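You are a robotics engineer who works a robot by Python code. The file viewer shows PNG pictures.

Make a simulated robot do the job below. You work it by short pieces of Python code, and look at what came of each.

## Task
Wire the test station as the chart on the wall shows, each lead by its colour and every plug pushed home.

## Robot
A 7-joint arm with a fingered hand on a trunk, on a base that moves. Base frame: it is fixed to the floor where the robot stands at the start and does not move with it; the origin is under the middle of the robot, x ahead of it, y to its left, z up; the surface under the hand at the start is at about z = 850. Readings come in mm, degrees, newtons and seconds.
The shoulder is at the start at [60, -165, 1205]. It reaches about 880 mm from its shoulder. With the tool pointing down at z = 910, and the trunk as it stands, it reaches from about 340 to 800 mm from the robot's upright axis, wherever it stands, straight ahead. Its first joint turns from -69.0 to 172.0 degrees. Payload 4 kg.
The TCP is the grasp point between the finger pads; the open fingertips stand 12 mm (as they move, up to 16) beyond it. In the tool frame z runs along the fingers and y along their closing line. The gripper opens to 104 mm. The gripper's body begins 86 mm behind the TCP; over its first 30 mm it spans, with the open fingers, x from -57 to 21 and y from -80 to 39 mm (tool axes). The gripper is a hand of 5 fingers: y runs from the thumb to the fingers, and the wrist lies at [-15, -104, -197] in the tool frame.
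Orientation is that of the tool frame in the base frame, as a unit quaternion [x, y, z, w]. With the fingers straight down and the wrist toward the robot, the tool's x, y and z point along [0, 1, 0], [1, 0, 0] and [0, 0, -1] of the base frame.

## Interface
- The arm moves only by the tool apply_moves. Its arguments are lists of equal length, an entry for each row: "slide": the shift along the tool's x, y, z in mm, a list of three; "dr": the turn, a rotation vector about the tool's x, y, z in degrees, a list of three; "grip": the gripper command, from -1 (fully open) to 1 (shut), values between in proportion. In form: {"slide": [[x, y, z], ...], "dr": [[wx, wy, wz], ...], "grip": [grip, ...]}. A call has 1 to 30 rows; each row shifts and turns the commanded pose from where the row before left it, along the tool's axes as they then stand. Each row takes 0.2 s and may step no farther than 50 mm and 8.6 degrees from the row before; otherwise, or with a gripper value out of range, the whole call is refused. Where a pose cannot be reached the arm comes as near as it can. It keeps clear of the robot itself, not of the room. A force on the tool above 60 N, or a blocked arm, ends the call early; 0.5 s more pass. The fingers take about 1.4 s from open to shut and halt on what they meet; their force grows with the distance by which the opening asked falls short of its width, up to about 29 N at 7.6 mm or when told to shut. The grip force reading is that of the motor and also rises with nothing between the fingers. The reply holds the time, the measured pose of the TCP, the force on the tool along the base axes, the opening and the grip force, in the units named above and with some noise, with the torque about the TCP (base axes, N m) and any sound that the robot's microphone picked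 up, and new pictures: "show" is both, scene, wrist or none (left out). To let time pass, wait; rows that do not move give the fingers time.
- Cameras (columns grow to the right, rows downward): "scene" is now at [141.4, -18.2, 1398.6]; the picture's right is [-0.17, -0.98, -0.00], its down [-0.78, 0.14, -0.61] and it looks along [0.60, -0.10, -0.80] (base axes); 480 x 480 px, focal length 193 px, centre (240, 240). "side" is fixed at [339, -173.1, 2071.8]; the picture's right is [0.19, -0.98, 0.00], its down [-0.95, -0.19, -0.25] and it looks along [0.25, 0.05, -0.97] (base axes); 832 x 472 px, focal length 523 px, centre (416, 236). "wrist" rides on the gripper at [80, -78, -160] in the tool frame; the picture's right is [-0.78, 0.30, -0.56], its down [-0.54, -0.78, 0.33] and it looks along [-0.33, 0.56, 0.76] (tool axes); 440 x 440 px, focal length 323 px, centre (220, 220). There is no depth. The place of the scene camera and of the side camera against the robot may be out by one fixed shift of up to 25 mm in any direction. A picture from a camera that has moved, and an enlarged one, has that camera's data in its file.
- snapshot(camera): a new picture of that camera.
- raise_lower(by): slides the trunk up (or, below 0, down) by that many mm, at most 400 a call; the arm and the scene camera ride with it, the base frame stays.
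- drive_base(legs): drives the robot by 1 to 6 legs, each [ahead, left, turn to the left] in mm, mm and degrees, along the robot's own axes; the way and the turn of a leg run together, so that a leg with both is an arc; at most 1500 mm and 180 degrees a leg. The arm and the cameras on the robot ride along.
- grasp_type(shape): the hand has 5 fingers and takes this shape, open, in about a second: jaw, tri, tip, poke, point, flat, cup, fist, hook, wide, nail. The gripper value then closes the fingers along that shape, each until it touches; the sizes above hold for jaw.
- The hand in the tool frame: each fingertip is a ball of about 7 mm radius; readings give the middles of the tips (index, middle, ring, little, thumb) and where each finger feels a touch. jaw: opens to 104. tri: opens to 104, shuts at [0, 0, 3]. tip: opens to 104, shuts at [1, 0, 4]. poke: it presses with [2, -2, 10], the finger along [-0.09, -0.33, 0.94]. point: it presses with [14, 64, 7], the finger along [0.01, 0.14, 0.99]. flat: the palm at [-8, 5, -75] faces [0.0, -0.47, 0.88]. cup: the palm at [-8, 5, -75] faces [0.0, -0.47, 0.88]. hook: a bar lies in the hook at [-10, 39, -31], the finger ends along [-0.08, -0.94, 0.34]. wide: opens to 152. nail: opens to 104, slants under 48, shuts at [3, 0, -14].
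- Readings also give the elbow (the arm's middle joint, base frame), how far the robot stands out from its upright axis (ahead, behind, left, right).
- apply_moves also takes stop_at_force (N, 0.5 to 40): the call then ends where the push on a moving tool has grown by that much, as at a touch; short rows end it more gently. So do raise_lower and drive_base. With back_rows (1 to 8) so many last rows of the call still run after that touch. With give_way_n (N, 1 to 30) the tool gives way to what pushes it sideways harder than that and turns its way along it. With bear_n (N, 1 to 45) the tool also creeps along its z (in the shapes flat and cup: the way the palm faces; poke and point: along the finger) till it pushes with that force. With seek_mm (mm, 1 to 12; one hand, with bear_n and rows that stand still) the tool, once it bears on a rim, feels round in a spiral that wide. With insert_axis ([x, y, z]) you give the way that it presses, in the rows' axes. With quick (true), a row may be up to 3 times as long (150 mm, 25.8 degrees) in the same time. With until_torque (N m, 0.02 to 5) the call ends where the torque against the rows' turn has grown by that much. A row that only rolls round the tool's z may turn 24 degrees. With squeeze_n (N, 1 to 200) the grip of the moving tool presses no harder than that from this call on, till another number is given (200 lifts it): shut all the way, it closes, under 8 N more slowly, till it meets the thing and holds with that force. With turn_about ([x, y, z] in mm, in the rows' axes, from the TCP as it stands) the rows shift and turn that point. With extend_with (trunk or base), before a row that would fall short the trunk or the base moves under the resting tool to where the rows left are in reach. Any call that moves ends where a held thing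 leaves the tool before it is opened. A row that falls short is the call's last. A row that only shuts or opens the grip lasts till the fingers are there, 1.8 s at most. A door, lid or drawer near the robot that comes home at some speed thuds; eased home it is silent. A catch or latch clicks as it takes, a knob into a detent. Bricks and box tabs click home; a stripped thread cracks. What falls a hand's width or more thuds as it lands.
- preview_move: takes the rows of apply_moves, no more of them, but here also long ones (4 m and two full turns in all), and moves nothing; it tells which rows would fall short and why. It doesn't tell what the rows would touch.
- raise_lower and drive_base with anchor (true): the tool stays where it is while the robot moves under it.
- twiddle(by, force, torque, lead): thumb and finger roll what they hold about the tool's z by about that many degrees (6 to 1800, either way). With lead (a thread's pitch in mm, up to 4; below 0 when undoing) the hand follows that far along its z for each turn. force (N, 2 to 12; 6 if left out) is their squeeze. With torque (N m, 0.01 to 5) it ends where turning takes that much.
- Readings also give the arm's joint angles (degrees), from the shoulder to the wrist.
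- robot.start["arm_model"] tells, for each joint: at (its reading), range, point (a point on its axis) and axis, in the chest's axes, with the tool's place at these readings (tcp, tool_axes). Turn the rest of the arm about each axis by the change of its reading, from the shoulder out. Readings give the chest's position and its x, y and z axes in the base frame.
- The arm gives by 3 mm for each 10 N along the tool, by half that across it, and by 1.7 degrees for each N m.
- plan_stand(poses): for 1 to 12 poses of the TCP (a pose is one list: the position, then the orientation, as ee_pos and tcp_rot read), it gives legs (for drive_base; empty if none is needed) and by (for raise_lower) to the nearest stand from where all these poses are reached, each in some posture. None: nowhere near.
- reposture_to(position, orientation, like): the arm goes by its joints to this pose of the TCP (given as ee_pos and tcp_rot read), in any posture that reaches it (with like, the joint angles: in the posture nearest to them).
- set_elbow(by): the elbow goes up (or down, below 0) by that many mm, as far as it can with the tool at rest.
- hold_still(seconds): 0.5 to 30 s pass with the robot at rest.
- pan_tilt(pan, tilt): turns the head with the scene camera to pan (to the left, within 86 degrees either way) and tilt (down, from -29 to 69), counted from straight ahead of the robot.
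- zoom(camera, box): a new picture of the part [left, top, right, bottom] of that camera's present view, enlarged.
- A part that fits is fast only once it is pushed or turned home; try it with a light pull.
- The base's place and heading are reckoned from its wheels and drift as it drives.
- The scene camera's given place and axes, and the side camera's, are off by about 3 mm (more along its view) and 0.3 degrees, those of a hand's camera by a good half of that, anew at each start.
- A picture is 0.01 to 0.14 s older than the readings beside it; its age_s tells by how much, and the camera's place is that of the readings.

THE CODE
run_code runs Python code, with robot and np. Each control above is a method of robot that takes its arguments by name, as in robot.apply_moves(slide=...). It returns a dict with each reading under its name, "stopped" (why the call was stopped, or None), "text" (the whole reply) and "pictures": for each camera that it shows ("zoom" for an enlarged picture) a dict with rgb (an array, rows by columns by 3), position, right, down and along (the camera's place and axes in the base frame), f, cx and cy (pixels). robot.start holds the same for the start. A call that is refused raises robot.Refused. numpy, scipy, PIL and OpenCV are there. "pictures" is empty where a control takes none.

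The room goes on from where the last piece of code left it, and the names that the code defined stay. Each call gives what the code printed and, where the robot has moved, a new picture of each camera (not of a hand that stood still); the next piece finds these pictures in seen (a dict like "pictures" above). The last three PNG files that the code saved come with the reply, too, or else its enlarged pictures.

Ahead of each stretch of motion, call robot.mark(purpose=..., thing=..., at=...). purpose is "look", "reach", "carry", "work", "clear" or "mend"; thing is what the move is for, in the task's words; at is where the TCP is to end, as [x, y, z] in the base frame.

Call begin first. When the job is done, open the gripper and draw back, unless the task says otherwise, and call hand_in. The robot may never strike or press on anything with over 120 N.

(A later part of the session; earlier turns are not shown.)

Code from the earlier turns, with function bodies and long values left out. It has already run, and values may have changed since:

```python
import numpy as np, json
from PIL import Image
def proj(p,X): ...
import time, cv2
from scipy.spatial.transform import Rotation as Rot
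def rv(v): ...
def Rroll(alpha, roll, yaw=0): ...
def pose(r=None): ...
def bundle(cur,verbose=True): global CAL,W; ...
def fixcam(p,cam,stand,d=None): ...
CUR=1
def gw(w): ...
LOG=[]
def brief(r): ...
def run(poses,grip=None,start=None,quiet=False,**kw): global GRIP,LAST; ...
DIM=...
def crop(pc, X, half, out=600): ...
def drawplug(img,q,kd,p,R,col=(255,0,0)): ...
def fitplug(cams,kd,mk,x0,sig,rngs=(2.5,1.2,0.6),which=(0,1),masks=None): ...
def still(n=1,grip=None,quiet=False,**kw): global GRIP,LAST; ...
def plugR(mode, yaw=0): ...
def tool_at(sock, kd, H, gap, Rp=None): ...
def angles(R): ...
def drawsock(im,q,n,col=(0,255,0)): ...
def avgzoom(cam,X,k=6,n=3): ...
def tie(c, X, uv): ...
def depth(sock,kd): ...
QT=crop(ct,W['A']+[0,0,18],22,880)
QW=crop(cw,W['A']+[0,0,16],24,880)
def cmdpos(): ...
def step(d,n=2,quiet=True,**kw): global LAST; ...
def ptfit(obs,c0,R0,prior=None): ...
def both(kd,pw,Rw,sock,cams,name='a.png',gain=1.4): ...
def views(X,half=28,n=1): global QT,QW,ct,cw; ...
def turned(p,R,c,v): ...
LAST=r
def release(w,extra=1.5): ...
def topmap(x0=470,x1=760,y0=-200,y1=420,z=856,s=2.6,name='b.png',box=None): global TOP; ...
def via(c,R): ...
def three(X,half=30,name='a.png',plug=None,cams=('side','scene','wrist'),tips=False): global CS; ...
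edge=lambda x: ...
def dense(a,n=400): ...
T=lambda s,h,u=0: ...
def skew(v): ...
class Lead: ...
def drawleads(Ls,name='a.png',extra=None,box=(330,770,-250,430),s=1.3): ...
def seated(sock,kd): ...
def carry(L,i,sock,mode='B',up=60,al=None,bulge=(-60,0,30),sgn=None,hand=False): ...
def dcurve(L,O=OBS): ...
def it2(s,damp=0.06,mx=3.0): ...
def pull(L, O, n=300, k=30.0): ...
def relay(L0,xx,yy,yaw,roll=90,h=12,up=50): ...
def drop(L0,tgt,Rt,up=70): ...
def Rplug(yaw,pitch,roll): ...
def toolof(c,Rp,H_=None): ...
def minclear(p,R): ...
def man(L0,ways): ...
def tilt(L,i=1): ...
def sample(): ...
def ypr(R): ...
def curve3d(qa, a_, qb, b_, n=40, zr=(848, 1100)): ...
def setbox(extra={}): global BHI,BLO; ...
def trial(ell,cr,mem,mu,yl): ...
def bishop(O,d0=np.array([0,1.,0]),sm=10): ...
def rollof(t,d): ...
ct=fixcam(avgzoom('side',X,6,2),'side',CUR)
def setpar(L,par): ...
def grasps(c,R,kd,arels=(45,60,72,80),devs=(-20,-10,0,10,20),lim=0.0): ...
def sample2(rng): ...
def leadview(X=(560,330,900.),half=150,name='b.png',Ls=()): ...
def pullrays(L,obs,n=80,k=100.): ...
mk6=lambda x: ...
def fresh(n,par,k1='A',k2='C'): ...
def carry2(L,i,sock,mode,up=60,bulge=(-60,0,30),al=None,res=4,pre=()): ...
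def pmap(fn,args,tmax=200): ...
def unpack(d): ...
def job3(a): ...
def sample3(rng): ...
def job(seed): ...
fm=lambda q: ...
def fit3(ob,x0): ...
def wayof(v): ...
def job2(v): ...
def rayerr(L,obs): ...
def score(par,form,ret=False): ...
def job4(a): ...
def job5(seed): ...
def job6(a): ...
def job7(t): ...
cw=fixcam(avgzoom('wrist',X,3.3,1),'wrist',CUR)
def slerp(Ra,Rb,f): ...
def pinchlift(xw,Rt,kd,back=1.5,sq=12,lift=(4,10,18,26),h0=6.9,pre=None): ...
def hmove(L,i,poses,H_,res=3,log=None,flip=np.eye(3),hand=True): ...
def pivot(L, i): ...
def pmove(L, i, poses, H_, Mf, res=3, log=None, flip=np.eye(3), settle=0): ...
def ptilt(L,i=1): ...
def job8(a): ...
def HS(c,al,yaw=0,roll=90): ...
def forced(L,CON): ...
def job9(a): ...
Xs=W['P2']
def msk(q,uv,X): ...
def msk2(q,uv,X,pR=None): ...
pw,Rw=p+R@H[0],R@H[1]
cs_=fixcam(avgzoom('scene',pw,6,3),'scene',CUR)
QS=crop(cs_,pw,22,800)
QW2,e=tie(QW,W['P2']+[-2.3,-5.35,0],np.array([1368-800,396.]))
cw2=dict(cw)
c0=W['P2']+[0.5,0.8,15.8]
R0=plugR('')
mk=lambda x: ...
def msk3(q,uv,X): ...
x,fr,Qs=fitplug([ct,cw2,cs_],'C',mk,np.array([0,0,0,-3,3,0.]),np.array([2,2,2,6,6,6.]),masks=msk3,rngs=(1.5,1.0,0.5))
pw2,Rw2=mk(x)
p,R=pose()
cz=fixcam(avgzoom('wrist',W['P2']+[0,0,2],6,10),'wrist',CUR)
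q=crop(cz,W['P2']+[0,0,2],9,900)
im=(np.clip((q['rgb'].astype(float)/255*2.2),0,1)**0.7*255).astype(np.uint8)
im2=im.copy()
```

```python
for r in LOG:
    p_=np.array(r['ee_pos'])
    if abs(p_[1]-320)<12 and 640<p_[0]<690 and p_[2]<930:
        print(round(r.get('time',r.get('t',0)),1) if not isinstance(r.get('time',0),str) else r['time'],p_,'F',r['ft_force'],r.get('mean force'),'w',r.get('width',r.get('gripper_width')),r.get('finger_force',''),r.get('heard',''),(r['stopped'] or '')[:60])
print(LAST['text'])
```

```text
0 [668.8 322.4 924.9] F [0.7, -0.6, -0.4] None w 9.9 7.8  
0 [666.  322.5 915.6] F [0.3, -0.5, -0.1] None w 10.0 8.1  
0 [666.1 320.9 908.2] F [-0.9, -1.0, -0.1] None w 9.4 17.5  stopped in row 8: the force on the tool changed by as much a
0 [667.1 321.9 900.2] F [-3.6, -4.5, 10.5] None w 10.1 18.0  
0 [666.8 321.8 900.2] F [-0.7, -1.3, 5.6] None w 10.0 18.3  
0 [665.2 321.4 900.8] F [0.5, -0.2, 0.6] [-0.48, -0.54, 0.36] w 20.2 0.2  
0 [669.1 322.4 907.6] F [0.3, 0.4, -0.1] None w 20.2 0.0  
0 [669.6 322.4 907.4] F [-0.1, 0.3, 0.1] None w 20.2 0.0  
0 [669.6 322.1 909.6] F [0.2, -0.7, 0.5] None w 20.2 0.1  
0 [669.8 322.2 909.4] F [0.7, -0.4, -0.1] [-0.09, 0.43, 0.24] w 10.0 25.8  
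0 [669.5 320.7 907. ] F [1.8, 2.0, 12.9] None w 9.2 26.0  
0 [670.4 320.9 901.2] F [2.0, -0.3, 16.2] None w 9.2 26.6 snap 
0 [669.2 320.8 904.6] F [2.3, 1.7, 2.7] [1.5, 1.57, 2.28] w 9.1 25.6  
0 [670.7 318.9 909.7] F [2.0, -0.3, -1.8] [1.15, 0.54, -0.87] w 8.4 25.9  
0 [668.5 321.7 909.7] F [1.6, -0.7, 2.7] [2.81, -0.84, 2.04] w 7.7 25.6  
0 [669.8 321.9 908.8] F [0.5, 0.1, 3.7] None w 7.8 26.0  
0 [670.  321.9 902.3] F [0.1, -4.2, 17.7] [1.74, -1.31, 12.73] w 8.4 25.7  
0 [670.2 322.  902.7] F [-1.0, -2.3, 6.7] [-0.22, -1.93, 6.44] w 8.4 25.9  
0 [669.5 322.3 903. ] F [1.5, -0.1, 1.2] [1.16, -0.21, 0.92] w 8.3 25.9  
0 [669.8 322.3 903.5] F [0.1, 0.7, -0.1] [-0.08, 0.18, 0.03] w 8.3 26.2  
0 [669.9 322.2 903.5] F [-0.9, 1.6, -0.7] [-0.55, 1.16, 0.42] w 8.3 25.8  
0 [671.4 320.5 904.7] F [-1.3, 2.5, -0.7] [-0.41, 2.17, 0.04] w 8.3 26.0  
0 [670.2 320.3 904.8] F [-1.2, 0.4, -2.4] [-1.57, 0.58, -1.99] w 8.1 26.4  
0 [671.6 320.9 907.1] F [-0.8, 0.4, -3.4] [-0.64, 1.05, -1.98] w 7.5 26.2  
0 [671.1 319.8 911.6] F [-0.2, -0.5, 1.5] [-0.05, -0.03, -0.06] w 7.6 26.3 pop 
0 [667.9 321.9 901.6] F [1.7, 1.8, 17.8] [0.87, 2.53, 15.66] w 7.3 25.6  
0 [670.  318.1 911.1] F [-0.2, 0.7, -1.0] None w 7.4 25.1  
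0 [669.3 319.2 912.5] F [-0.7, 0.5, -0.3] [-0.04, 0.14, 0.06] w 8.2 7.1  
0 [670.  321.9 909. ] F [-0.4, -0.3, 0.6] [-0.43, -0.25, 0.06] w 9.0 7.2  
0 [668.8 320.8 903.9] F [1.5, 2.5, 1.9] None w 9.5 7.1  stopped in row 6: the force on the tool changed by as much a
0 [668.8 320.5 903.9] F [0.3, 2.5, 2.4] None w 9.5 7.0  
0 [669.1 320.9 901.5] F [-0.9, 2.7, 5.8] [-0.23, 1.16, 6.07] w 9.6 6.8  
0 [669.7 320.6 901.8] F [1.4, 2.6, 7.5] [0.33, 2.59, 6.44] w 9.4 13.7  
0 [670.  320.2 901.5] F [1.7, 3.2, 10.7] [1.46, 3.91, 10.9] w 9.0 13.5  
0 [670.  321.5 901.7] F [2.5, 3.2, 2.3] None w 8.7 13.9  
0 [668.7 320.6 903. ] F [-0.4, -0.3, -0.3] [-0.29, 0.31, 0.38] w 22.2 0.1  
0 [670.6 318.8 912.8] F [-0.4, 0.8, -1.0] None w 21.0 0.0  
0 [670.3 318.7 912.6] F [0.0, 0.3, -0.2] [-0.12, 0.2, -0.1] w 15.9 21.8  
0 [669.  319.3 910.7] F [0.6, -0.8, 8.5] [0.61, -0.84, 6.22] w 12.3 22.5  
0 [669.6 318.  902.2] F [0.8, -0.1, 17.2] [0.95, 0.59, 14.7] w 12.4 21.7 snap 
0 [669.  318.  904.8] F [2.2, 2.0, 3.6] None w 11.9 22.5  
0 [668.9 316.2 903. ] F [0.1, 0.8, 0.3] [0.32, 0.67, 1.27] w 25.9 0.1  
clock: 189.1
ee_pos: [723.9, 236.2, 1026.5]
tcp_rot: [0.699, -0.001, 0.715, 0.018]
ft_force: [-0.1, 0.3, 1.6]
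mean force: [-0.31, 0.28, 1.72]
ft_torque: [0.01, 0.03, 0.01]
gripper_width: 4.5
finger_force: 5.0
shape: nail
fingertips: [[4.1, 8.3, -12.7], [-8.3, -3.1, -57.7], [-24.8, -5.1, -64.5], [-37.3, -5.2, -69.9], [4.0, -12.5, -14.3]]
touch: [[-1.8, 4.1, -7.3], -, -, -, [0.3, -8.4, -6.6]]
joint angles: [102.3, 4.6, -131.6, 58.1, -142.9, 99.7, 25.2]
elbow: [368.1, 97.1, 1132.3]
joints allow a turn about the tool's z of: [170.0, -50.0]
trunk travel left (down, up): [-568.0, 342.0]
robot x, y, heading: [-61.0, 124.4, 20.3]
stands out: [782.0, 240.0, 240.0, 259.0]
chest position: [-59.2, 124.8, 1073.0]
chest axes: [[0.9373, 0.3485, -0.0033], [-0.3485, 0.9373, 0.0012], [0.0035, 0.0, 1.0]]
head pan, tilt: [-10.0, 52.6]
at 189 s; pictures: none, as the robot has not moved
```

```python
for r in LOG[-60:]:
    print(r['clock'],r['ee_pos'],'F',r.get('mean force') or r['ft_force'],'w',r['gripper_width'],'ff',r['finger_force'],'tips',r['fingertips'][0],r['fingertips'][4],'touch',r.get('touch'),r.get('heard',''))
```

```text
2.4] touch [[-0.2, 48.2, 8.8], None, None, None, None] 
115.8 [512.8, 197.3, 863.4] F [0.7, -1.0, -0.1] w 82.0 ff 0.1 tips [-0.5, 47.8, 4.9] [0.0, -48.8, 2.4] touch None 
116.7 [512.7, 197.4, 863.6] F [0.35, 0.0, -0.15] w 81.7 ff 0.2 tips [-0.5, 47.8, 4.9] [0.0, -48.8, 2.4] touch None 
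118.4 [539.6, 191.2, 856.2] F [0.6, -0.7, -0.5] w 27.1 ff 0.0 tips [1.8, 19.4, -13.8] [0.7, -22.7, -14.7] touch None 
119.1 [539.5, 191.2, 856.2] F [-0.07, -0.17, -0.26] w 22.6 ff 0.0 tips [2.6, 17.5, -14.1] [2.8, -18.6, -15.9] touch None 
120.2 [538.5, 192.5, 845.7] F [-0.2, -1.1, 0.8] w 21.7 ff 0.0 tips [2.6, 17.5, -14.1] [2.0, -19.0, -14.8] touch None 
121.9 [538.6, 192.1, 845.8] F [0.06, -0.1, 0.48] w 2.5 ff 12.3 tips [6.3, 6.1, -13.8] [2.7, -11.3, -16.2] touch [[4.1, 0.4, -11.0], None, None, None, [3.9, -6.3, -12.2]] 
123.4 [538.0, 193.3, 880.2] F [0.2, 0.1, -0.2] w 0.9 ff 11.6 tips [9.9, 3.9, -14.2] [2.0, -12.1, -15.2] touch [[8.5, 0.3, -10.8], None, None, None, [6.7, -7.5, -10.5]] 
124.4 [538.0, 193.4, 879.9] F [-0.03, 0.09, -0.05] w 0.7 ff 12.2 tips [8.5, 5.0, -13.8] [4.6, -11.6, -14.8] touch [[9.3, -0.1, -11.1], None, None, None, [7.5, -5.3, -11.9]] 
128.2 [484.1, 314.3, 886.2] F [-0.1, -1.0, 0.5] w 1.7 ff 6.6 tips [3.7, 5.9, -14.1] [4.0, -11.5, -14.5] touch [[4.8, 0.7, -13.8], None, None, None, [3.1, -6.0, -15.2]] 
128.9 [484.2, 314.4, 885.7] F [0.33, 0.02, 0.21] w 1.7 ff 6.0 tips [3.7, 5.9, -14.1] [4.0, -11.5, -14.5] touch [[3.6, 1.9, -14.8], None, None, None, [2.1, -6.1, -14.1]] 
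131.3 [484.9, 251.1, 883.2] F [0.4, -0.7, -1.1] w 1.1 ff 6.1 tips [4.7, 4.8, -12.9] [2.3, -11.7, -15.5] touch [[4.2, 1.1, -13.2], None, None, None, [3.2, -6.6, -13.8]] 
131.7 [484.6, 253.6, 882.6] F [-0.12, 0.12, -0.04] w 1.1 ff 5.8 tips [4.7, 4.8, -12.9] [2.3, -11.7, -15.5] touch [[3.8, 1.5, -13.1], None, None, None, [2.4, -5.9, -14.4]] 
133.2 [484.6, 253.7, 882.7] F [0.01, -0.17, 0.02] w 22.2 ff 0.1 tips [2.3, 18.2, -13.1] [2.6, -18.9, -15.5] touch None 
133.8 [484.6, 253.6, 882.7] F [-0.19, -0.28, 0.23] w 21.3 ff 0.1 tips [2.3, 18.2, -13.1] [2.6, -18.9, -15.5] touch None 
136.7 [499.7, 229.5, 859.5] F [0.9, 0.2, -1.2] w 21.3 ff 0.0 tips [2.3, 18.2, -13.1] [2.6, -18.9, -15.5] touch None 
137.0 [499.5, 229.5, 859.6] F [-0.16, -0.46, -0.16] w 21.3 ff 0.0 tips [2.3, 18.2, -13.1] [2.6, -18.9, -15.5] touch None 
138.3 [499.1, 232.6, 845.7] F [0.4, 0.4, 1.9] w 21.8 ff 0.0 tips [2.6, 18.5, -14.6] [2.6, -18.9, -15.5] touch [[5.6, 14.3, -6.6], None, None, None, None] 
140.0 [498.9, 232.6, 845.4] F [0.47, -0.51, 2.44] w 4.1 ff 5.7 tips [3.9, 6.7, -13.6] [2.8, -11.3, -16.1] touch [[4.2, 5.4, -10.2], None, None, None, [2.4, -4.4, -14.2]] 
143.3 [556.3, 317.6, 941.5] F [0.5, 0.2, 0.4] w 3.3 ff 2.4 tips [3.9, 6.7, -13.6] [1.7, -11.7, -14.7] touch [[3.7, 0.7, -14.8], None, None, None, [1.6, -5.2, -14.8]] 
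143.5 [556.2, 317.6, 941.4] F [0.88, 0.41, -0.01] w 3.3 ff 3.1 tips [3.9, 6.7, -13.6] [1.7, -11.7, -14.7] touch [[4.7, 1.6, -14.5], None, None, None, [2.3, -4.6, -14.5]] 
146.5 [554.9, 254.9, 856.1] F [-0.2, 0.1, 0.2] w 3.3 ff 3.0 tips [3.9, 6.7, -13.6] [1.7, -11.7, -14.7] touch [[4.4, 1.3, -14.1], None, None, None, [1.8, -4.9, -14.5]] 
146.8 [554.9, 254.8, 856.1] F [-0.02, 0.39, -0.46] w 3.3 ff 3.3 tips [3.9, 6.7, -13.6] [1.7, -11.7, -14.7] touch [[4.0, 0.5, -14.7], None, None, None, [2.5, -5.5, -14.6]] 
148.3 [554.9, 254.9, 856.3] F [0.26, -0.06, 0.03] w 22.4 ff 0.1 tips [2.6, 19.5, -14.0] [2.8, -18.6, -14.1] touch None 
148.9 [554.9, 254.9, 856.3] F [0.24, -0.17, 0.14] w 22.4 ff 0.0 tips [2.6, 19.5, -14.0] [2.8, -18.6, -14.1] touch None 
150.3 [547.9, 243.8, 848.7] F [-0.1, 0.1, -0.3] w 22.4 ff 0.0 tips [2.6, 19.5, -14.0] [2.8, -18.6, -14.1] touch None 
150.8 [547.9, 243.9, 848.8] F [0.44, -0.33, 0.03] w 22.4 ff 0.1 tips [2.6, 19.5, -14.0] [2.8, -18.6, -14.1] touch None 
152.5 [543.6, 221.0, 844.3] F [0.0, -0.2, 0.1] w 22.4 ff 0.0 tips [2.6, 19.5, -14.0] [2.8, -18.6, -14.1] touch None 
154.2 [543.6, 221.3, 844.1] F [0.2, -0.1, 0.14] w 2.9 ff 6.1 tips [4.8, 6.0, -13.1] [3.2, -12.5, -16.4] touch [[3.2, 0.8, -11.9], None, None, None, [1.4, -5.7, -12.9]] 
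157.2 [458.7, 129.1, 878.8] F [-0.7, 0.7, 0.2] w 2.7 ff 6.1 tips [4.8, 6.0, -13.1] [3.2, -12.5, -16.4] touch [[2.4, 0.4, -12.4], None, None, None, [2.4, -5.3, -12.9]] 
157.4 [458.6, 129.1, 878.9] F [-0.17, 0.47, -0.07] w 2.7 ff 6.1 tips [4.8, 6.0, -13.1] [3.2, -12.5, -16.4] touch [[3.1, 1.1, -11.8], None, None, None, [1.6, -5.1, -12.4]] 
160.2 [614.9, 72.1, 933.8] F [-0.5, 0.4, -0.2] w 3.0 ff 5.8 tips [4.4, 6.6, -14.5] [3.3, -12.0, -15.5] touch [[2.7, 0.9, -10.9], None, None, None, [2.2, -4.7, -14.2]] 
160.4 [614.8, 72.1, 933.7] F [0.27, 0.01, 0.16] w 3.0 ff 5.7 tips [4.4, 6.6, -14.5] [3.3, -12.0, -15.5] touch [[2.2, 0.8, -10.8], None, None, None, [1.8, -6.4, -13.9]] 
164.4 [445.0, 219.0, 851.8] F [0.9, 0.1, 0.0] w 1.9 ff 5.8 tips [4.5, 4.9, -13.0] [3.3, -12.0, -15.5] touch [[3.3, 1.1, -11.9], None, None, None, [2.7, -6.3, -13.8]] 
164.7 [445.2, 218.9, 851.8] F [-0.06, 0.11, -0.1] w 1.9 ff 5.9 tips [4.5, 4.9, -13.0] [3.3, -12.0, -15.5] touch [[3.1, 1.2, -11.4], None, None, None, [2.3, -5.9, -14.5]] 
166.4 [428.9, 207.0, 849.1] F [-0.2, -0.1, -0.2] w 1.9 ff 6.3 tips [4.5, 4.9, -13.0] [3.3, -12.0, -15.5] touch [[3.2, 0.8, -11.6], None, None, None, [2.8, -7.1, -13.9]] 
167.9 [429.0, 207.1, 848.2] F [-0.25, 0.14, -0.12] w 25.0 ff 0.2 tips [1.7, 20.2, -13.6] [1.4, -20.0, -15.2] touch None 
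168.4 [429.0, 207.1, 848.2] F [-0.16, 0.07, 0.15] w 25.0 ff 0.0 tips [1.7, 20.2, -13.6] [1.4, -20.0, -15.2] touch None 
169.6 [426.8, 208.9, 849.7] F [0.8, 0.5, -0.7] w 25.0 ff 0.1 tips [1.7, 20.2, -13.6] [1.4, -20.0, -15.2] touch None 
170.9 [426.4, 207.9, 844.6] F [0.5, 0.2, 1.9] w 24.5 ff 0.2 tips [2.3, 18.9, -14.6] [1.4, -20.0, -15.2] touch [[5.7, 14.7, -6.6], None, None, None, None] 
172.2 [426.4, 208.0, 844.4] F [0.16, -0.44, 1.21] w 8.9 ff 5.4 tips [3.0, 9.6, -13.6] [2.4, -13.1, -15.3] touch [[0.7, 5.1, -10.5], None, None, None, [1.0, -8.0, -11.2]] 
173.5 [426.1, 206.9, 870.4] F [1.0, 0.5, -0.8] w 7.1 ff 5.6 tips [3.6, 10.3, -12.9] [3.1, -14.5, -15.4] touch [[1.3, 3.9, -10.2], None, None, None, [3.0, -7.9, -10.6]] 
173.7 [426.0, 207.2, 870.4] F [-0.11, -0.41, 0.09] w 7.1 ff 4.9 tips [3.6, 10.3, -12.9] [3.1, -14.5, -15.4] touch [[0.8, 3.9, -10.4], None, None, None, [1.9, -7.9, -10.5]] 
177.8 [728.9, 237.9, 1034.2] F [-0.5, -0.5, 0.3] w 6.7 ff 5.1 tips [4.1, 9.4, -14.3] [3.1, -14.5, -15.4] touch [[0.0, 3.8, -9.4], None, None, None, [-1.0, -7.9, -7.8]] 
178.2 [728.6, 238.2, 1034.0] F [-1.31, -0.39, -0.1] w 6.7 ff 4.9 tips [4.1, 9.4, -14.3] [3.1, -14.5, -15.4] touch [[0.2, 4.3, -8.0], None, None, None, [-0.3, -9.6, -7.5]] 
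181.4 [709.8, 238.4, 989.2] F [0.3, 0.2, 1.1] w 6.7 ff 5.8 tips [4.1, 9.4, -14.3] [3.1, -14.5, -15.4] touch [[-1.0, 3.8, -7.9], None, None, None, [-0.5, -9.1, -7.3]] 
181.7 [709.8, 238.2, 989.3] F [0.35, 0.43, -0.04] w 6.7 ff 5.8 tips [4.1, 9.4, -14.3] [3.1, -14.5, -15.4] touch [[-1.2, 4.8, -8.0], None, None, None, [-0.7, -9.3, -7.1]] 
182.8 [713.6, 238.2, 989.4] F [-0.4, -0.1, -0.4] w 6.6 ff 5.7 tips [4.1, 9.4, -14.3] [3.9, -12.3, -15.5] touch [[0.1, 3.8, -8.0], None, None, None, [0.2, -7.2, -8.0]] 
183.4 [714.0, 238.0, 989.7] F [-0.47, -0.12, 0.38] w 6.6 ff 5.7 tips [4.1, 9.4, -14.3] [3.9, -12.3, -15.5] touch [[0.2, 4.7, -7.5], None, None, None, [-0.1, -8.4, -7.9]] 
185.7 [725.3, 236.2, 1035.3] F [-0.8, -1.0, -0.3] w 6.6 ff 5.2 tips [4.1, 9.4, -14.3] [3.9, -12.3, -15.5] touch [[-1.6, 3.9, -7.4], None, None, None, [-0.9, -8.2, -7.3]] 
186.1 [725.3, 236.4, 1035.3] F [0.47, 0.05, -0.11] w 6.6 ff 5.6 tips [4.1, 9.4, -14.3] [3.9, -12.3, -15.5] touch [[-1.3, 4.0, -8.1], None, None, None, [-1.0, -8.1, -8.5]] 
188.2 [723.9, 236.0, 1026.7] F [-0.7, -0.3, 2.0] w 6.2 ff 8.5 tips [4.0, 9.3, -12.7] [4.2, -14.0, -14.3] touch [[-0.8, 3.7, -7.8], None, None, None, [-0.5, -8.7, -7.1]] 
189.1 [723.9, 236.2, 1026.5] F [-0.31, 0.28, 1.72] w 4.5 ff 5.0 tips [4.1, 8.3, -12.7] [4.0, -12.5, -14.3] touch [[-1.8, 4.1, -7.3], None, None, None, [0.3, -8.4, -6.6]]
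at 189 s; pictures: none, as the robot has not moved
```

```python
p,R=pose(); H=(R.T@(pw2-p),R.T@Rw2); print(H); pc=cmdpos(); print(p,pc,angles(R) if 0 else '')
Rf=Rroll(0,90,-2.0)
def hp(c,R_): return np.array(c,float)-R_@H[0],R_
gf=hp((709.0,239.5,1003),Rf)
robot.mark(purpose='mend',thing='white small plug: seat it deeper in the pinch against phone 2',at=gf[0].tolist())
P=[(p+[0,0,2.2],R),(p+[-0.5,0,4.6],R),(p+[-5,0,5.2],slerp(R,Rf,0.3)),hp((709.5,239.5,1036.5),slerp(R,Rf,0.6)),hp((706.8,239.5,1031),Rf),hp((706.3,239.5,1022),Rf),hp((706.3,239.5,1012),Rf),hp((706.8,239.5,1005.5),Rf),hp((708,239.5,1003),Rf),hp((709.5,239.5,1003),Rf),hp((711,239.5,1003),Rf),hp((712,239.5,1003),Rf)]
print(np.array([a for a,b in P]).round(1))
r=run(P); still(2)
p,R=pose(); pw,Rw=p+R@H[0],R@H[1]
three(pw,26,'a.png',plug=('C',pw,Rw))
```

```text
(array([ 6.59, -3.11, -4.03]), array([[-1.  ,  0.04,  0.05],
       [ 0.04,  1.  , -0.  ],
       [-0.05,  0.  , -1.  ]]))
[ 723.9  236.2 1026.5] [ 723.82  235.62 1026.54] 
[[ 723.9  236.2 1028.7]
 [ 723.4  236.2 1031.1]
 [ 718.9  236.2 1031.7]
 [ 713.5  236.2 1030. ]
 [ 710.7  236.3 1024.4]
 [ 710.2  236.3 1015.4]
 [ 710.2  236.3 1005.4]
 [ 710.7  236.3  998.9]
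 [ 711.9  236.3  996.4]
 [ 713.4  236.3  996.4]
 [ 714.9  236.3  996.4]
 [ 715.9  236.3  996.4]]
t 192.0 p [713.0, 236.3, 995.4] F [-6.1, -0.5, -1.1] T [0.04, 0.0, 0.01] w 5.2 ff 12.2 q [100, 4, -131, 59, -142, 101, 28] el [372, 96, 1120]
   > touch: [[-0.4, 3.8, -7.2], -, -, -, [1.1, -7.9, -8.4]]
   > joints allow a turn about the tool's z of: [160.0, -50.0]
   tips [3.3, 9.3, -13.5] [1.9, -13.1, -15.3]
   err [-2.92  0.05 -1.01] [ 0.16 -0.33  0.06]
t 192.5 p [713.0, 236.3, 995.7] F [-6.8, -0.2, 1.1] T [0.02, -0.03, 0.03] w 4.9 ff 11.7 q [100, 4, -131, 59, -142, 101, 28] el [372, 96, 1120]
   > mean force: [-6.05, -0.28, 0.48]
   > touch: [[-1.2, 4.4, -7.0], -, -, -, [-0.6, -7.1, -8.2]]
   > joints allow a turn about the tool's z of: [160.0, -50.0]
   tips [3.3, 9.0, -13.4] [1.9, -13.1, -15.3]
at 193 s; pictures: scene, wrist, side, a.png
```

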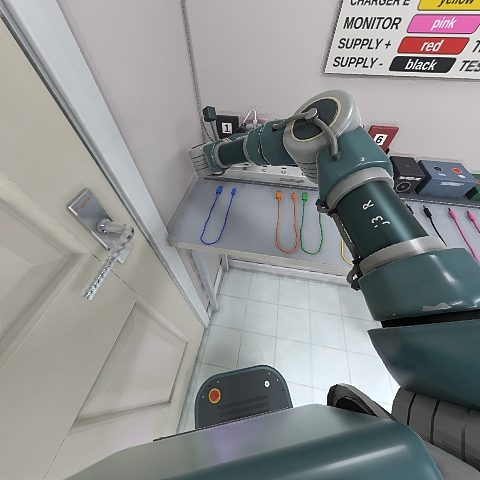

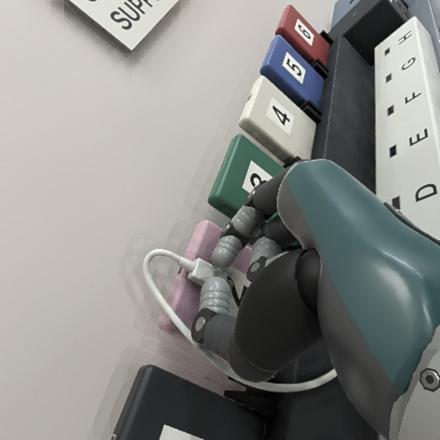

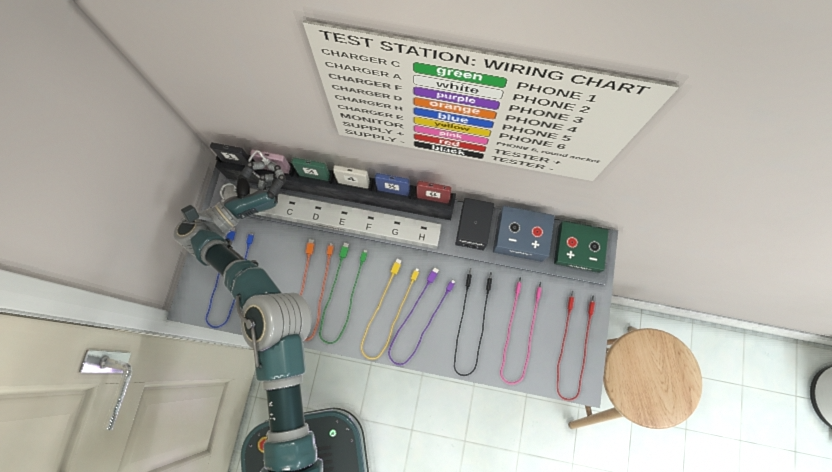

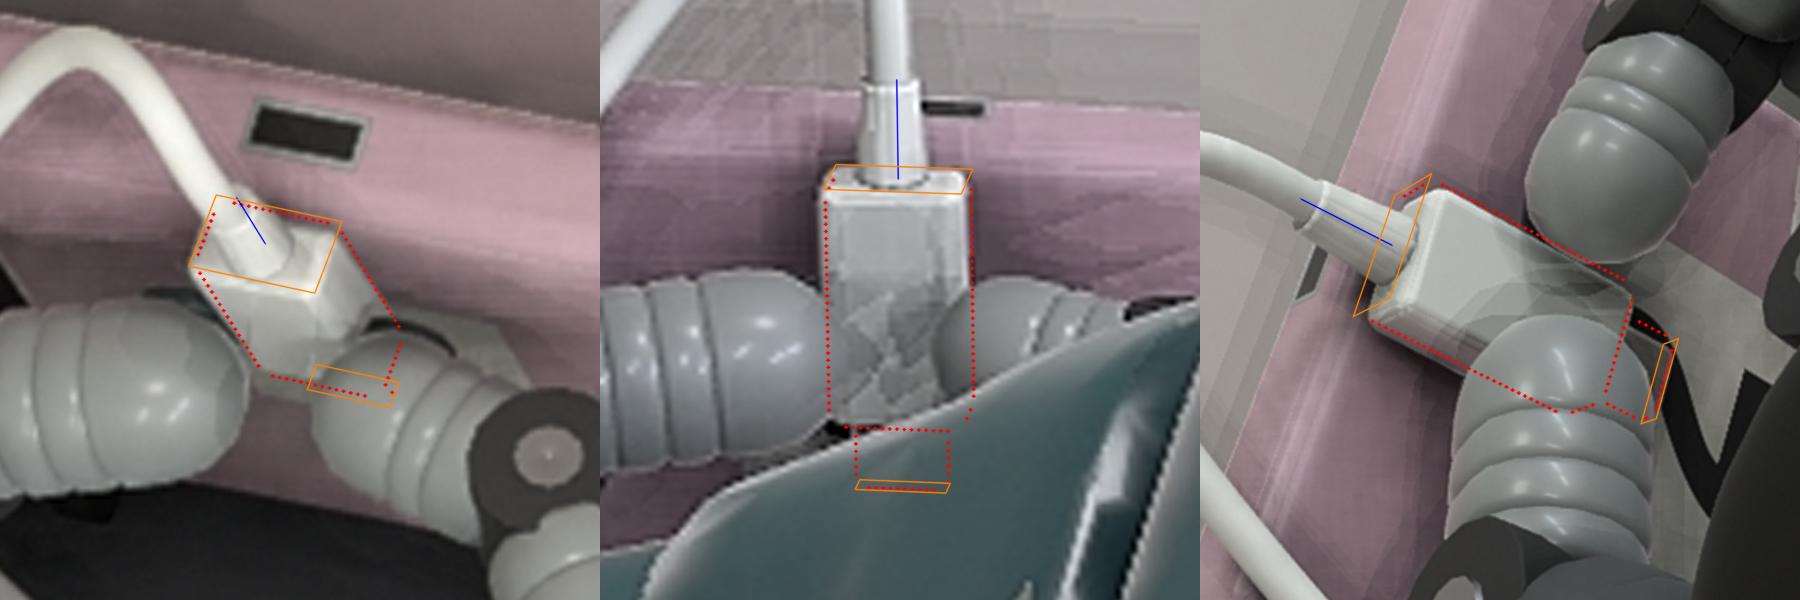

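```python
r=robot.apply_moves(slide=[[0,0,1.5],[0,0,1.5],[0,0,0.5],[0,0,0],[0,0,0]],dr=[[0,0,0]]*5,grip=[1,gw(8.5),gw(8.5),gw(8.5),gw(8.5)]); LAST=r; LOG.append(r); GRIP=gw(8.5); brief(r); print(cmdpos())
p,R=pose(); three(pw,26,'a.png',plug=('C',pw,Rw),tips=True)
```

```text
t 193.8 p [718.5, 234.7, 996.4] F [-3.3, 1.3, -0.4] T [0.01, -0.01, 0.02] w 9.3 ff 0.1 q [100, 4, -131, 58, -142, 100, 28] el [372, 98, 1118]
   > mean force: [-2.76, 0.33, -0.43]
   > touch: [[6.1, 5.3, -9.0], -, -, -, [2.7, -11.6, -9.9]]
   > joints allow a turn about the tool's z of: [160.0, -50.0]
   tips [3.5, 10.2, -13.6] [2.4, -14.7, -15.0]
[719.57 235.22 997.01]
at 194 s; pictures: scene, wrist, side, a.png
```

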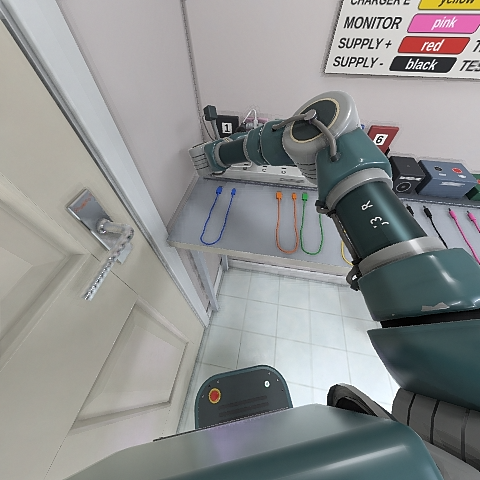

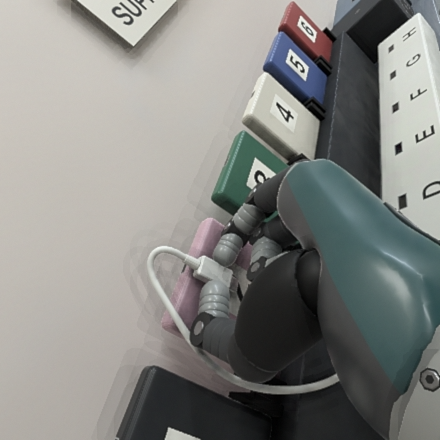

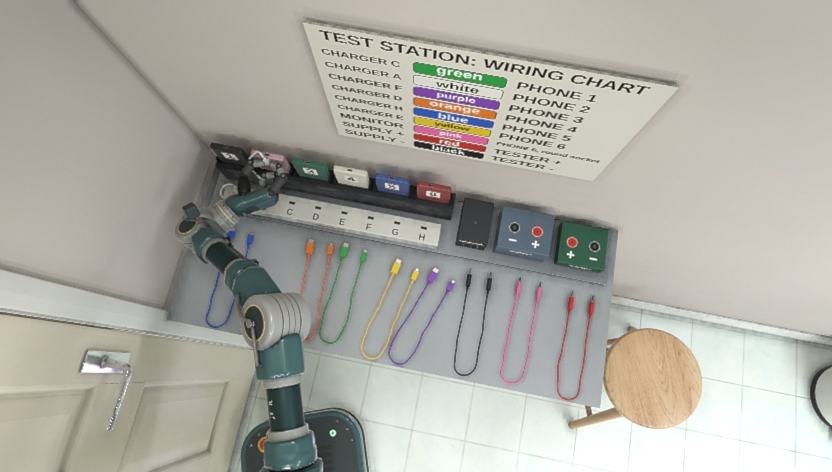

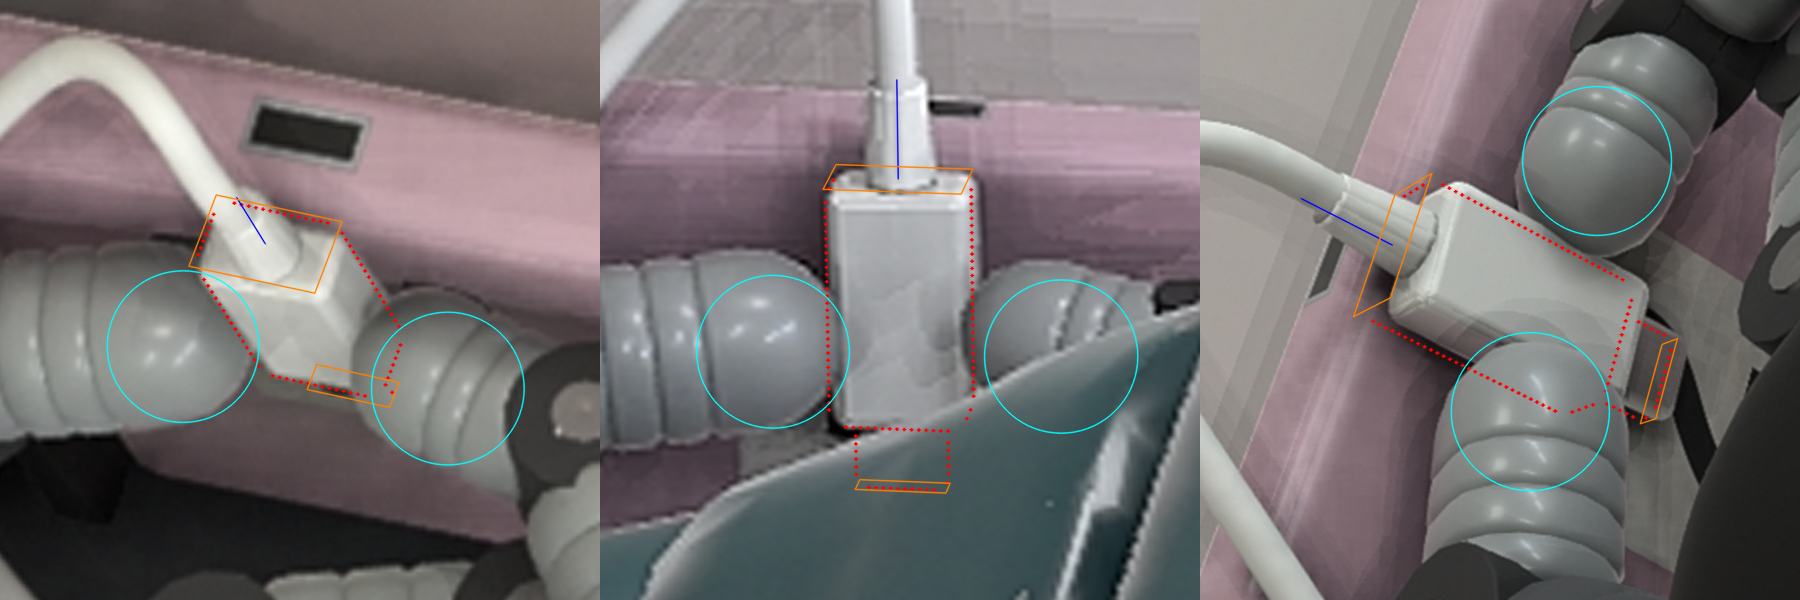

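```python
r=robot.apply_moves(slide=[[0,0,1.3],[0,0,0],[0,0,0],[0,0,0]],dr=[[0,0,0]]*4,grip=[gw(8.5),gw(8.5),1,1],squeeze_n=12); LAST=r; LOG.append(r); GRIP=1.0; brief(r); print(cmdpos())
p,R=pose(); three(pw,26,'a.png',plug=('C',pw,Rw),tips=True)
```

```text
t 195.4 p [720.3, 235.8, 996.1] F [-4.9, -0.1, 0.2] T [0.02, 0.0, -0.04] w 7.8 ff 11.8 q [100, 4, -131, 57, -142, 100, 28] el [372, 101, 1118]
   > mean force: [-4.9, -0.05, 0.02]
   > touch: [[1.7, 5.8, -9.1], -, -, -, [1.4, -8.4, -10.5]]
   > joints allow a turn about the tool's z of: [160.0, -50.0]
   tips [3.9, 10.6, -13.9] [2.7, -13.3, -15.4]
[720.52 235.58 997.46]
at 195 s; pictures: scene, wrist, side, a.png
```

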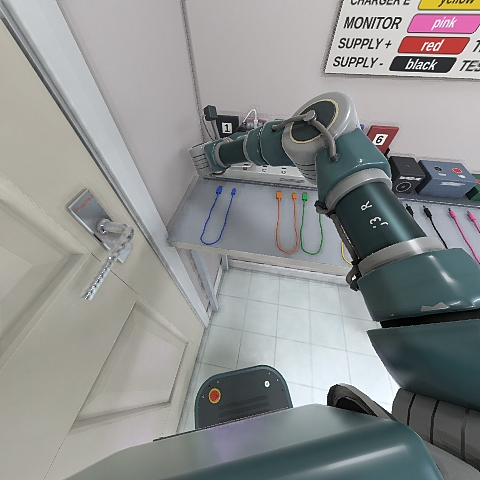

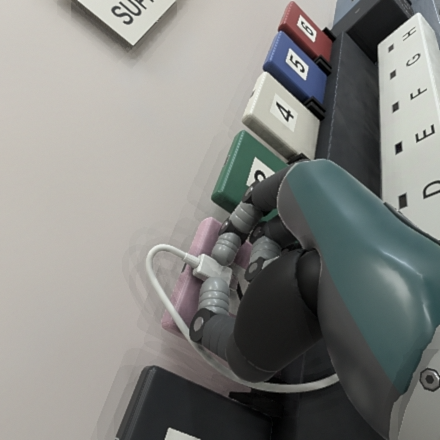

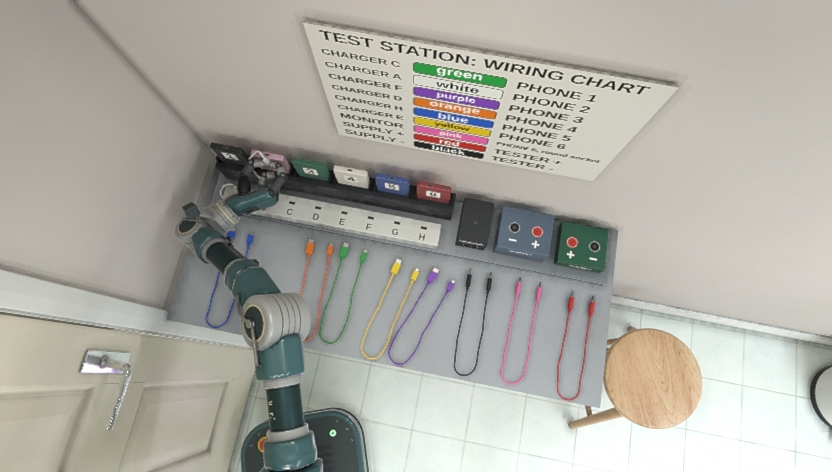

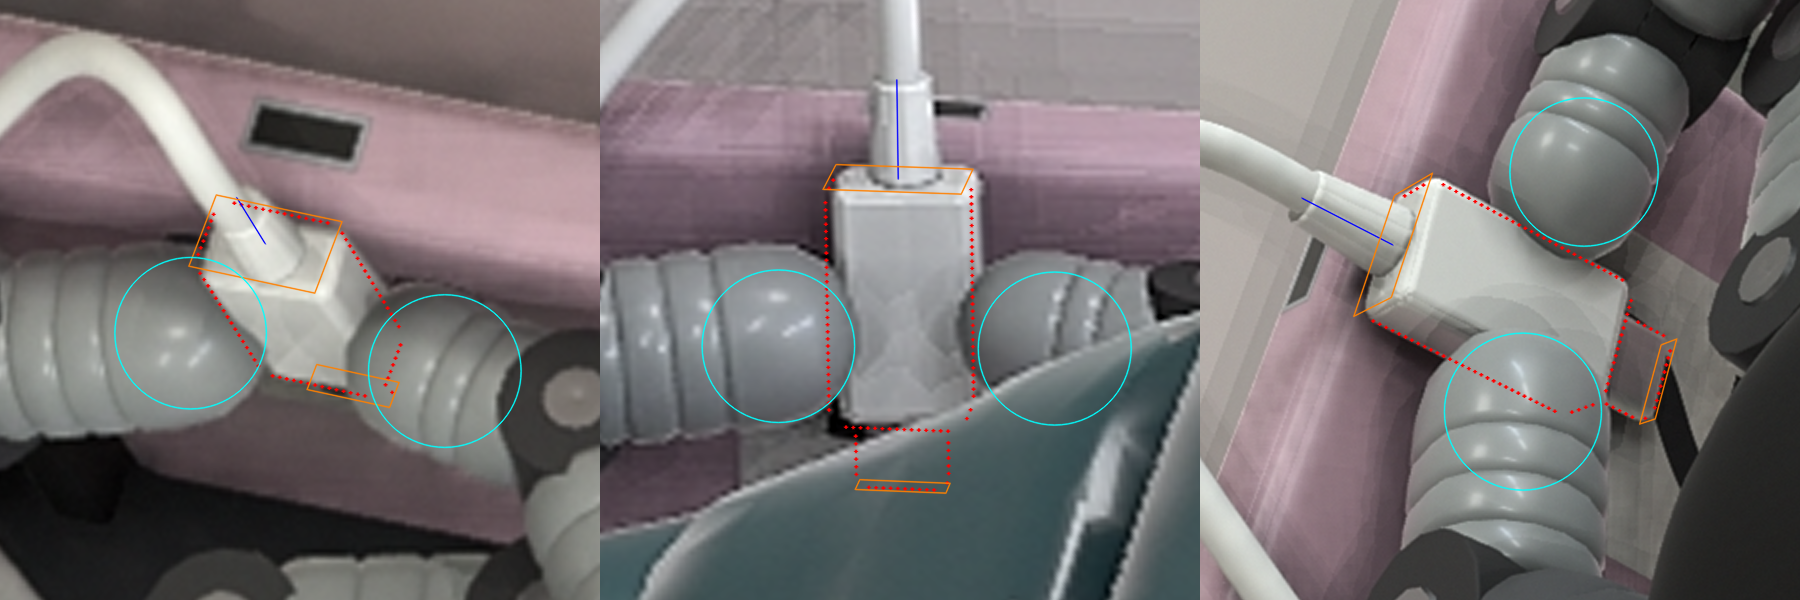

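```python
p,R=pose(); pw=np.array([709.7,238.8,1002.7]); Rw=plugR(''); H=(R.T@(pw-p),R.T@Rw); print(H[0])
g=tool_at(W['P2'],'C',H,3.0)
robot.mark(purpose='carry',thing='white lead, small plug to phone 2',at=g[0].tolist())
P=[(p+[-2.5,0,0],R),(p+[-4.5,0,4],R),(p+[-4.5,0,13],R),(p+[-4.5,0,23],R),(p+[-3.5,0,31],R),(g[0]+[-7.5,0,1.5],g[1]),(g[0]+[-3,0,1.0],g[1]),(g[0]+[-0.5,0,0],g[1])]
print(np.array([a for a,b in P]).round(1))
r=run(P); still(2)
p,R=pose(); pw,Rw=p+R@H[0],R@H[1]
views(pw+[0,0,-8],24,3); both('C',pw,Rw,'P2',[QT,QW],gain=1.1)
```

```text
[  6.65  -2.65 -10.66]
[[ 717.8  235.8  996.1]
 [ 715.8  235.8 1000.1]
 [ 715.8  235.8 1009.1]
 [ 715.8  235.8 1019.1]
 [ 716.8  235.8 1027.1]
 [ 722.4  235.4 1031.2]
 [ 726.9  235.4 1030.7]
 [ 729.4  235.4 1029.7]]
t 197.3 p [730.1, 234.8, 1028.8] F [-1.0, -0.1, 0.4] T [0.04, 0.04, 0.02] w 6.4 ff 5.4 q [102, 4, -130, 56, -142, 98, 24] el [372, 96, 1132]
   > touch: [[1.7, 4.4, -11.5], -, -, -, [1.9, -6.3, -12.3]]
   > joints allow a turn about the tool's z of: [170.0, -50.0]
   tips [3.4, 9.3, -12.7] [2.7, -13.3, -15.4]
   err [ 0.71 -0.64 -0.86] [0. 0. 0.]
t 198.2 p [730.0, 234.7, 1028.8] F [-1.7, 0.1, 0.2] T [0.02, -0.01, 0.07] w 6.4 ff 5.0 q [102, 4, -130, 56, -142, 98, 24] el [368, 97, 1133]
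   > mean force: [-0.9, -0.1, 0.1]
   > touch: [[2.1, 4.7, -11.2], -, -, -, [1.8, -7.4, -12.1]]
   > joints allow a turn about the tool's z of: [170.0, -50.0]
   tips [3.4, 9.3, -12.7] [2.7, -13.3, -15.4]
at 199 s; pictures: scene, wrist, side, a.png
```

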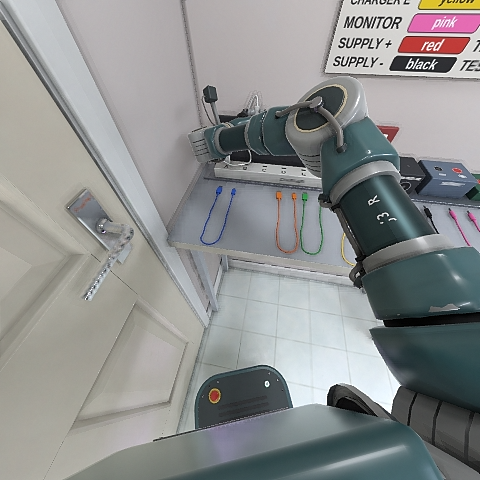

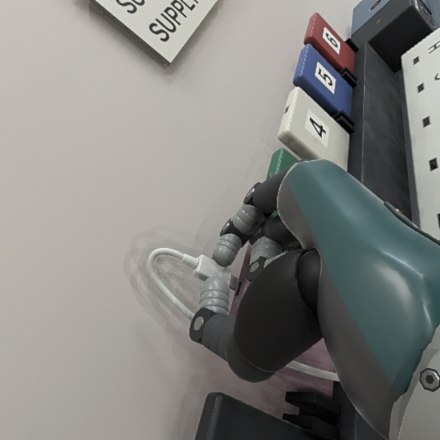

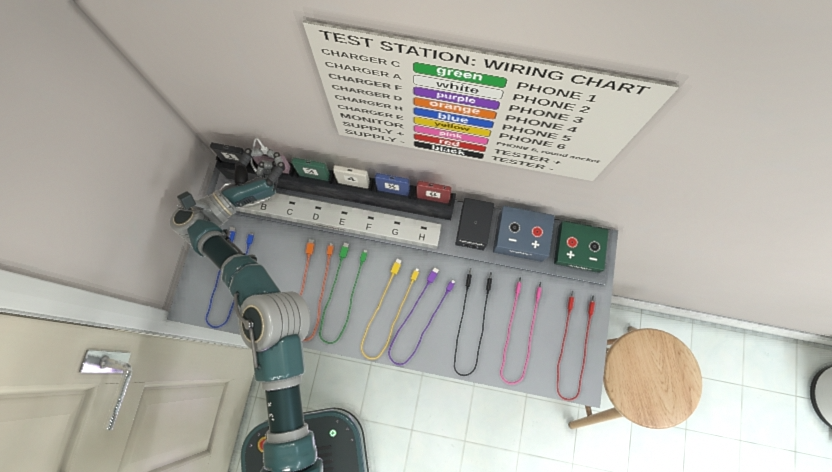

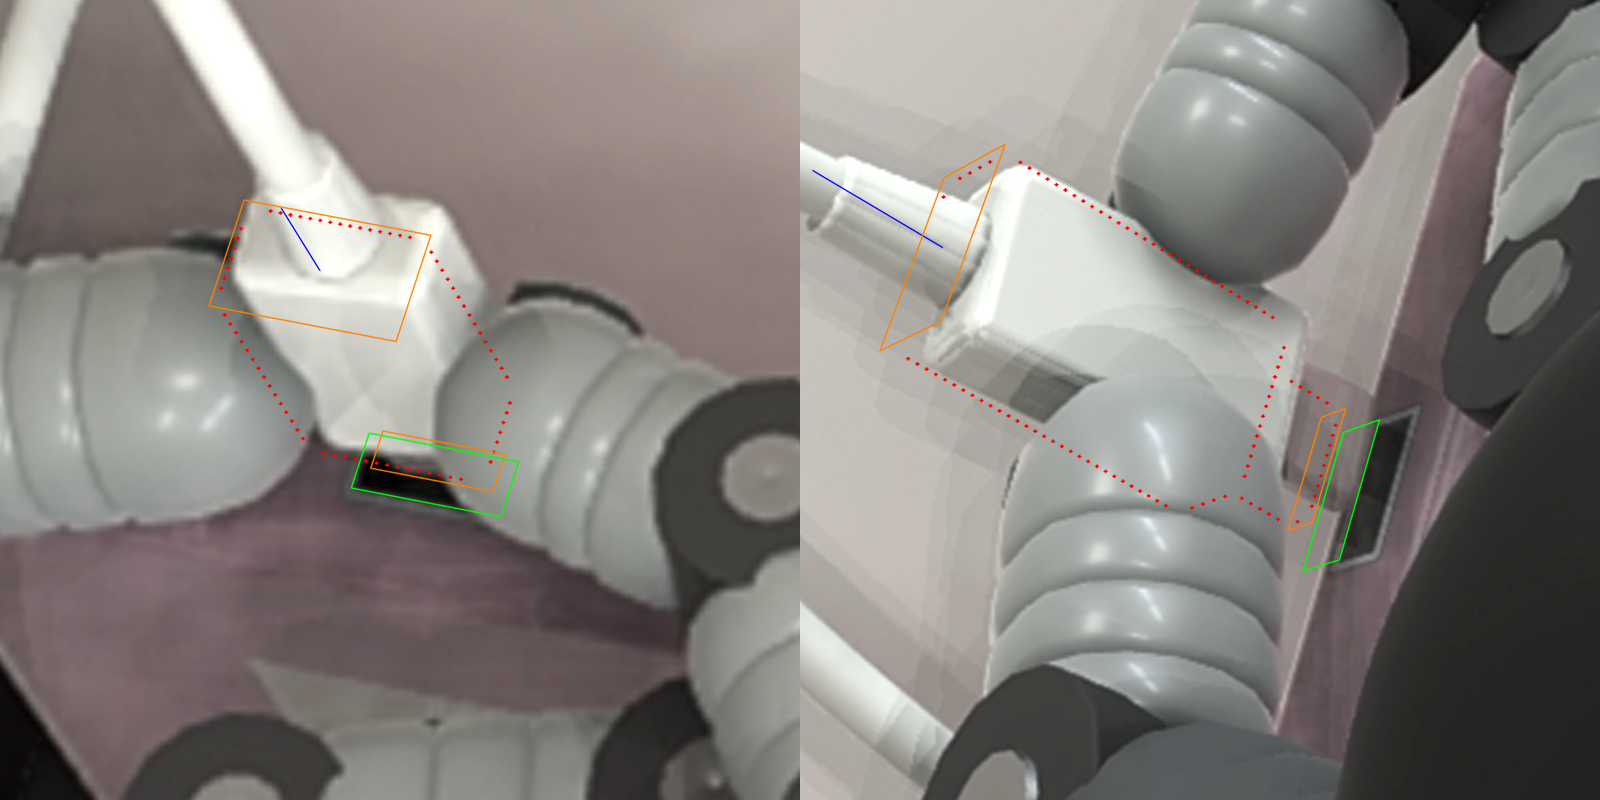

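```python
def tmask(q,uv,X):
    p,R=pose(); ok=np.ones(len(uv),bool); T=np.array(LAST['fingertips'])
    for i,dv in ((0,[0,1,-0.2]),(4,[0,-1,-0.2])):
        for s in (0,6,12,18):
            c=p+R@(T[i]+s*np.array(dv)); ok&=np.linalg.norm(uv-proj(q,c),axis=1)>q['f']*8.8/np.linalg.norm(c-q['position'])
    return ok
def refit(kd,sock,pw,Rw,tiept=None,uv=None,x0=(0,0,0,0,0,0),extra=[],gain=1.1,rngs=(1.5,0.9,0.5),zmin=None):
    global QW2,cw2
    if uv is not None: QW2,e=tie(QW,W[sock]+np.array(tiept,float),np.array(uv,float)); print('tie',e)
    else: QW2=QW; e=np.zeros(3)
    cw2=dict(cw); cw2['position']=np.array(cw['position'])+e
    mk=lambda x:(pw+x[:3],rv(np.radians(x[3:]))@Rw); zm=W[sock][2]+0.8
    x,fr,Qs=fitplug([ct,cw2]+extra,kd,mk,np.array(x0,float),np.array([2,2,2,6,6,6.]),masks=lambda q,uv,X:tmask(q,uv,X)&(X[:,2]>zm),rngs=rngs)
    a,b=mk(x); d=DIM[kd]; p,R=pose()
    print('x',x,'fit',round(fr,2),'tip-sock',a+b[:,0]*(d['L']/2+d['l'])-W[sock],'tilt',np.degrees(Rot.from_matrix(b@plugR('').T).as_rotvec()) if kd in 'AC' else b[:,0],'in tool',R.T@(a-p))
    both(kd,a,b,sock,[QT,QW2],gain=gain); return a,b
pw2,Rw2=refit('C','P2',pw,Rw,(-2.3,-5.35,0),(619,407),x0=(1.5,-0.8,0.5,0,0,3))
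```

```text
tie [1.33 0.75 1.38]
x [ 1.68 -0.33 -0.52 -1.84  4.98  2.51] fit 0.91 tip-sock [ 0.31 -1.65  1.69] tilt [-1.84  4.98  2.51] in tool [ 6.12 -2.38 -8.97]
at 199 s; pictures: a.png
```

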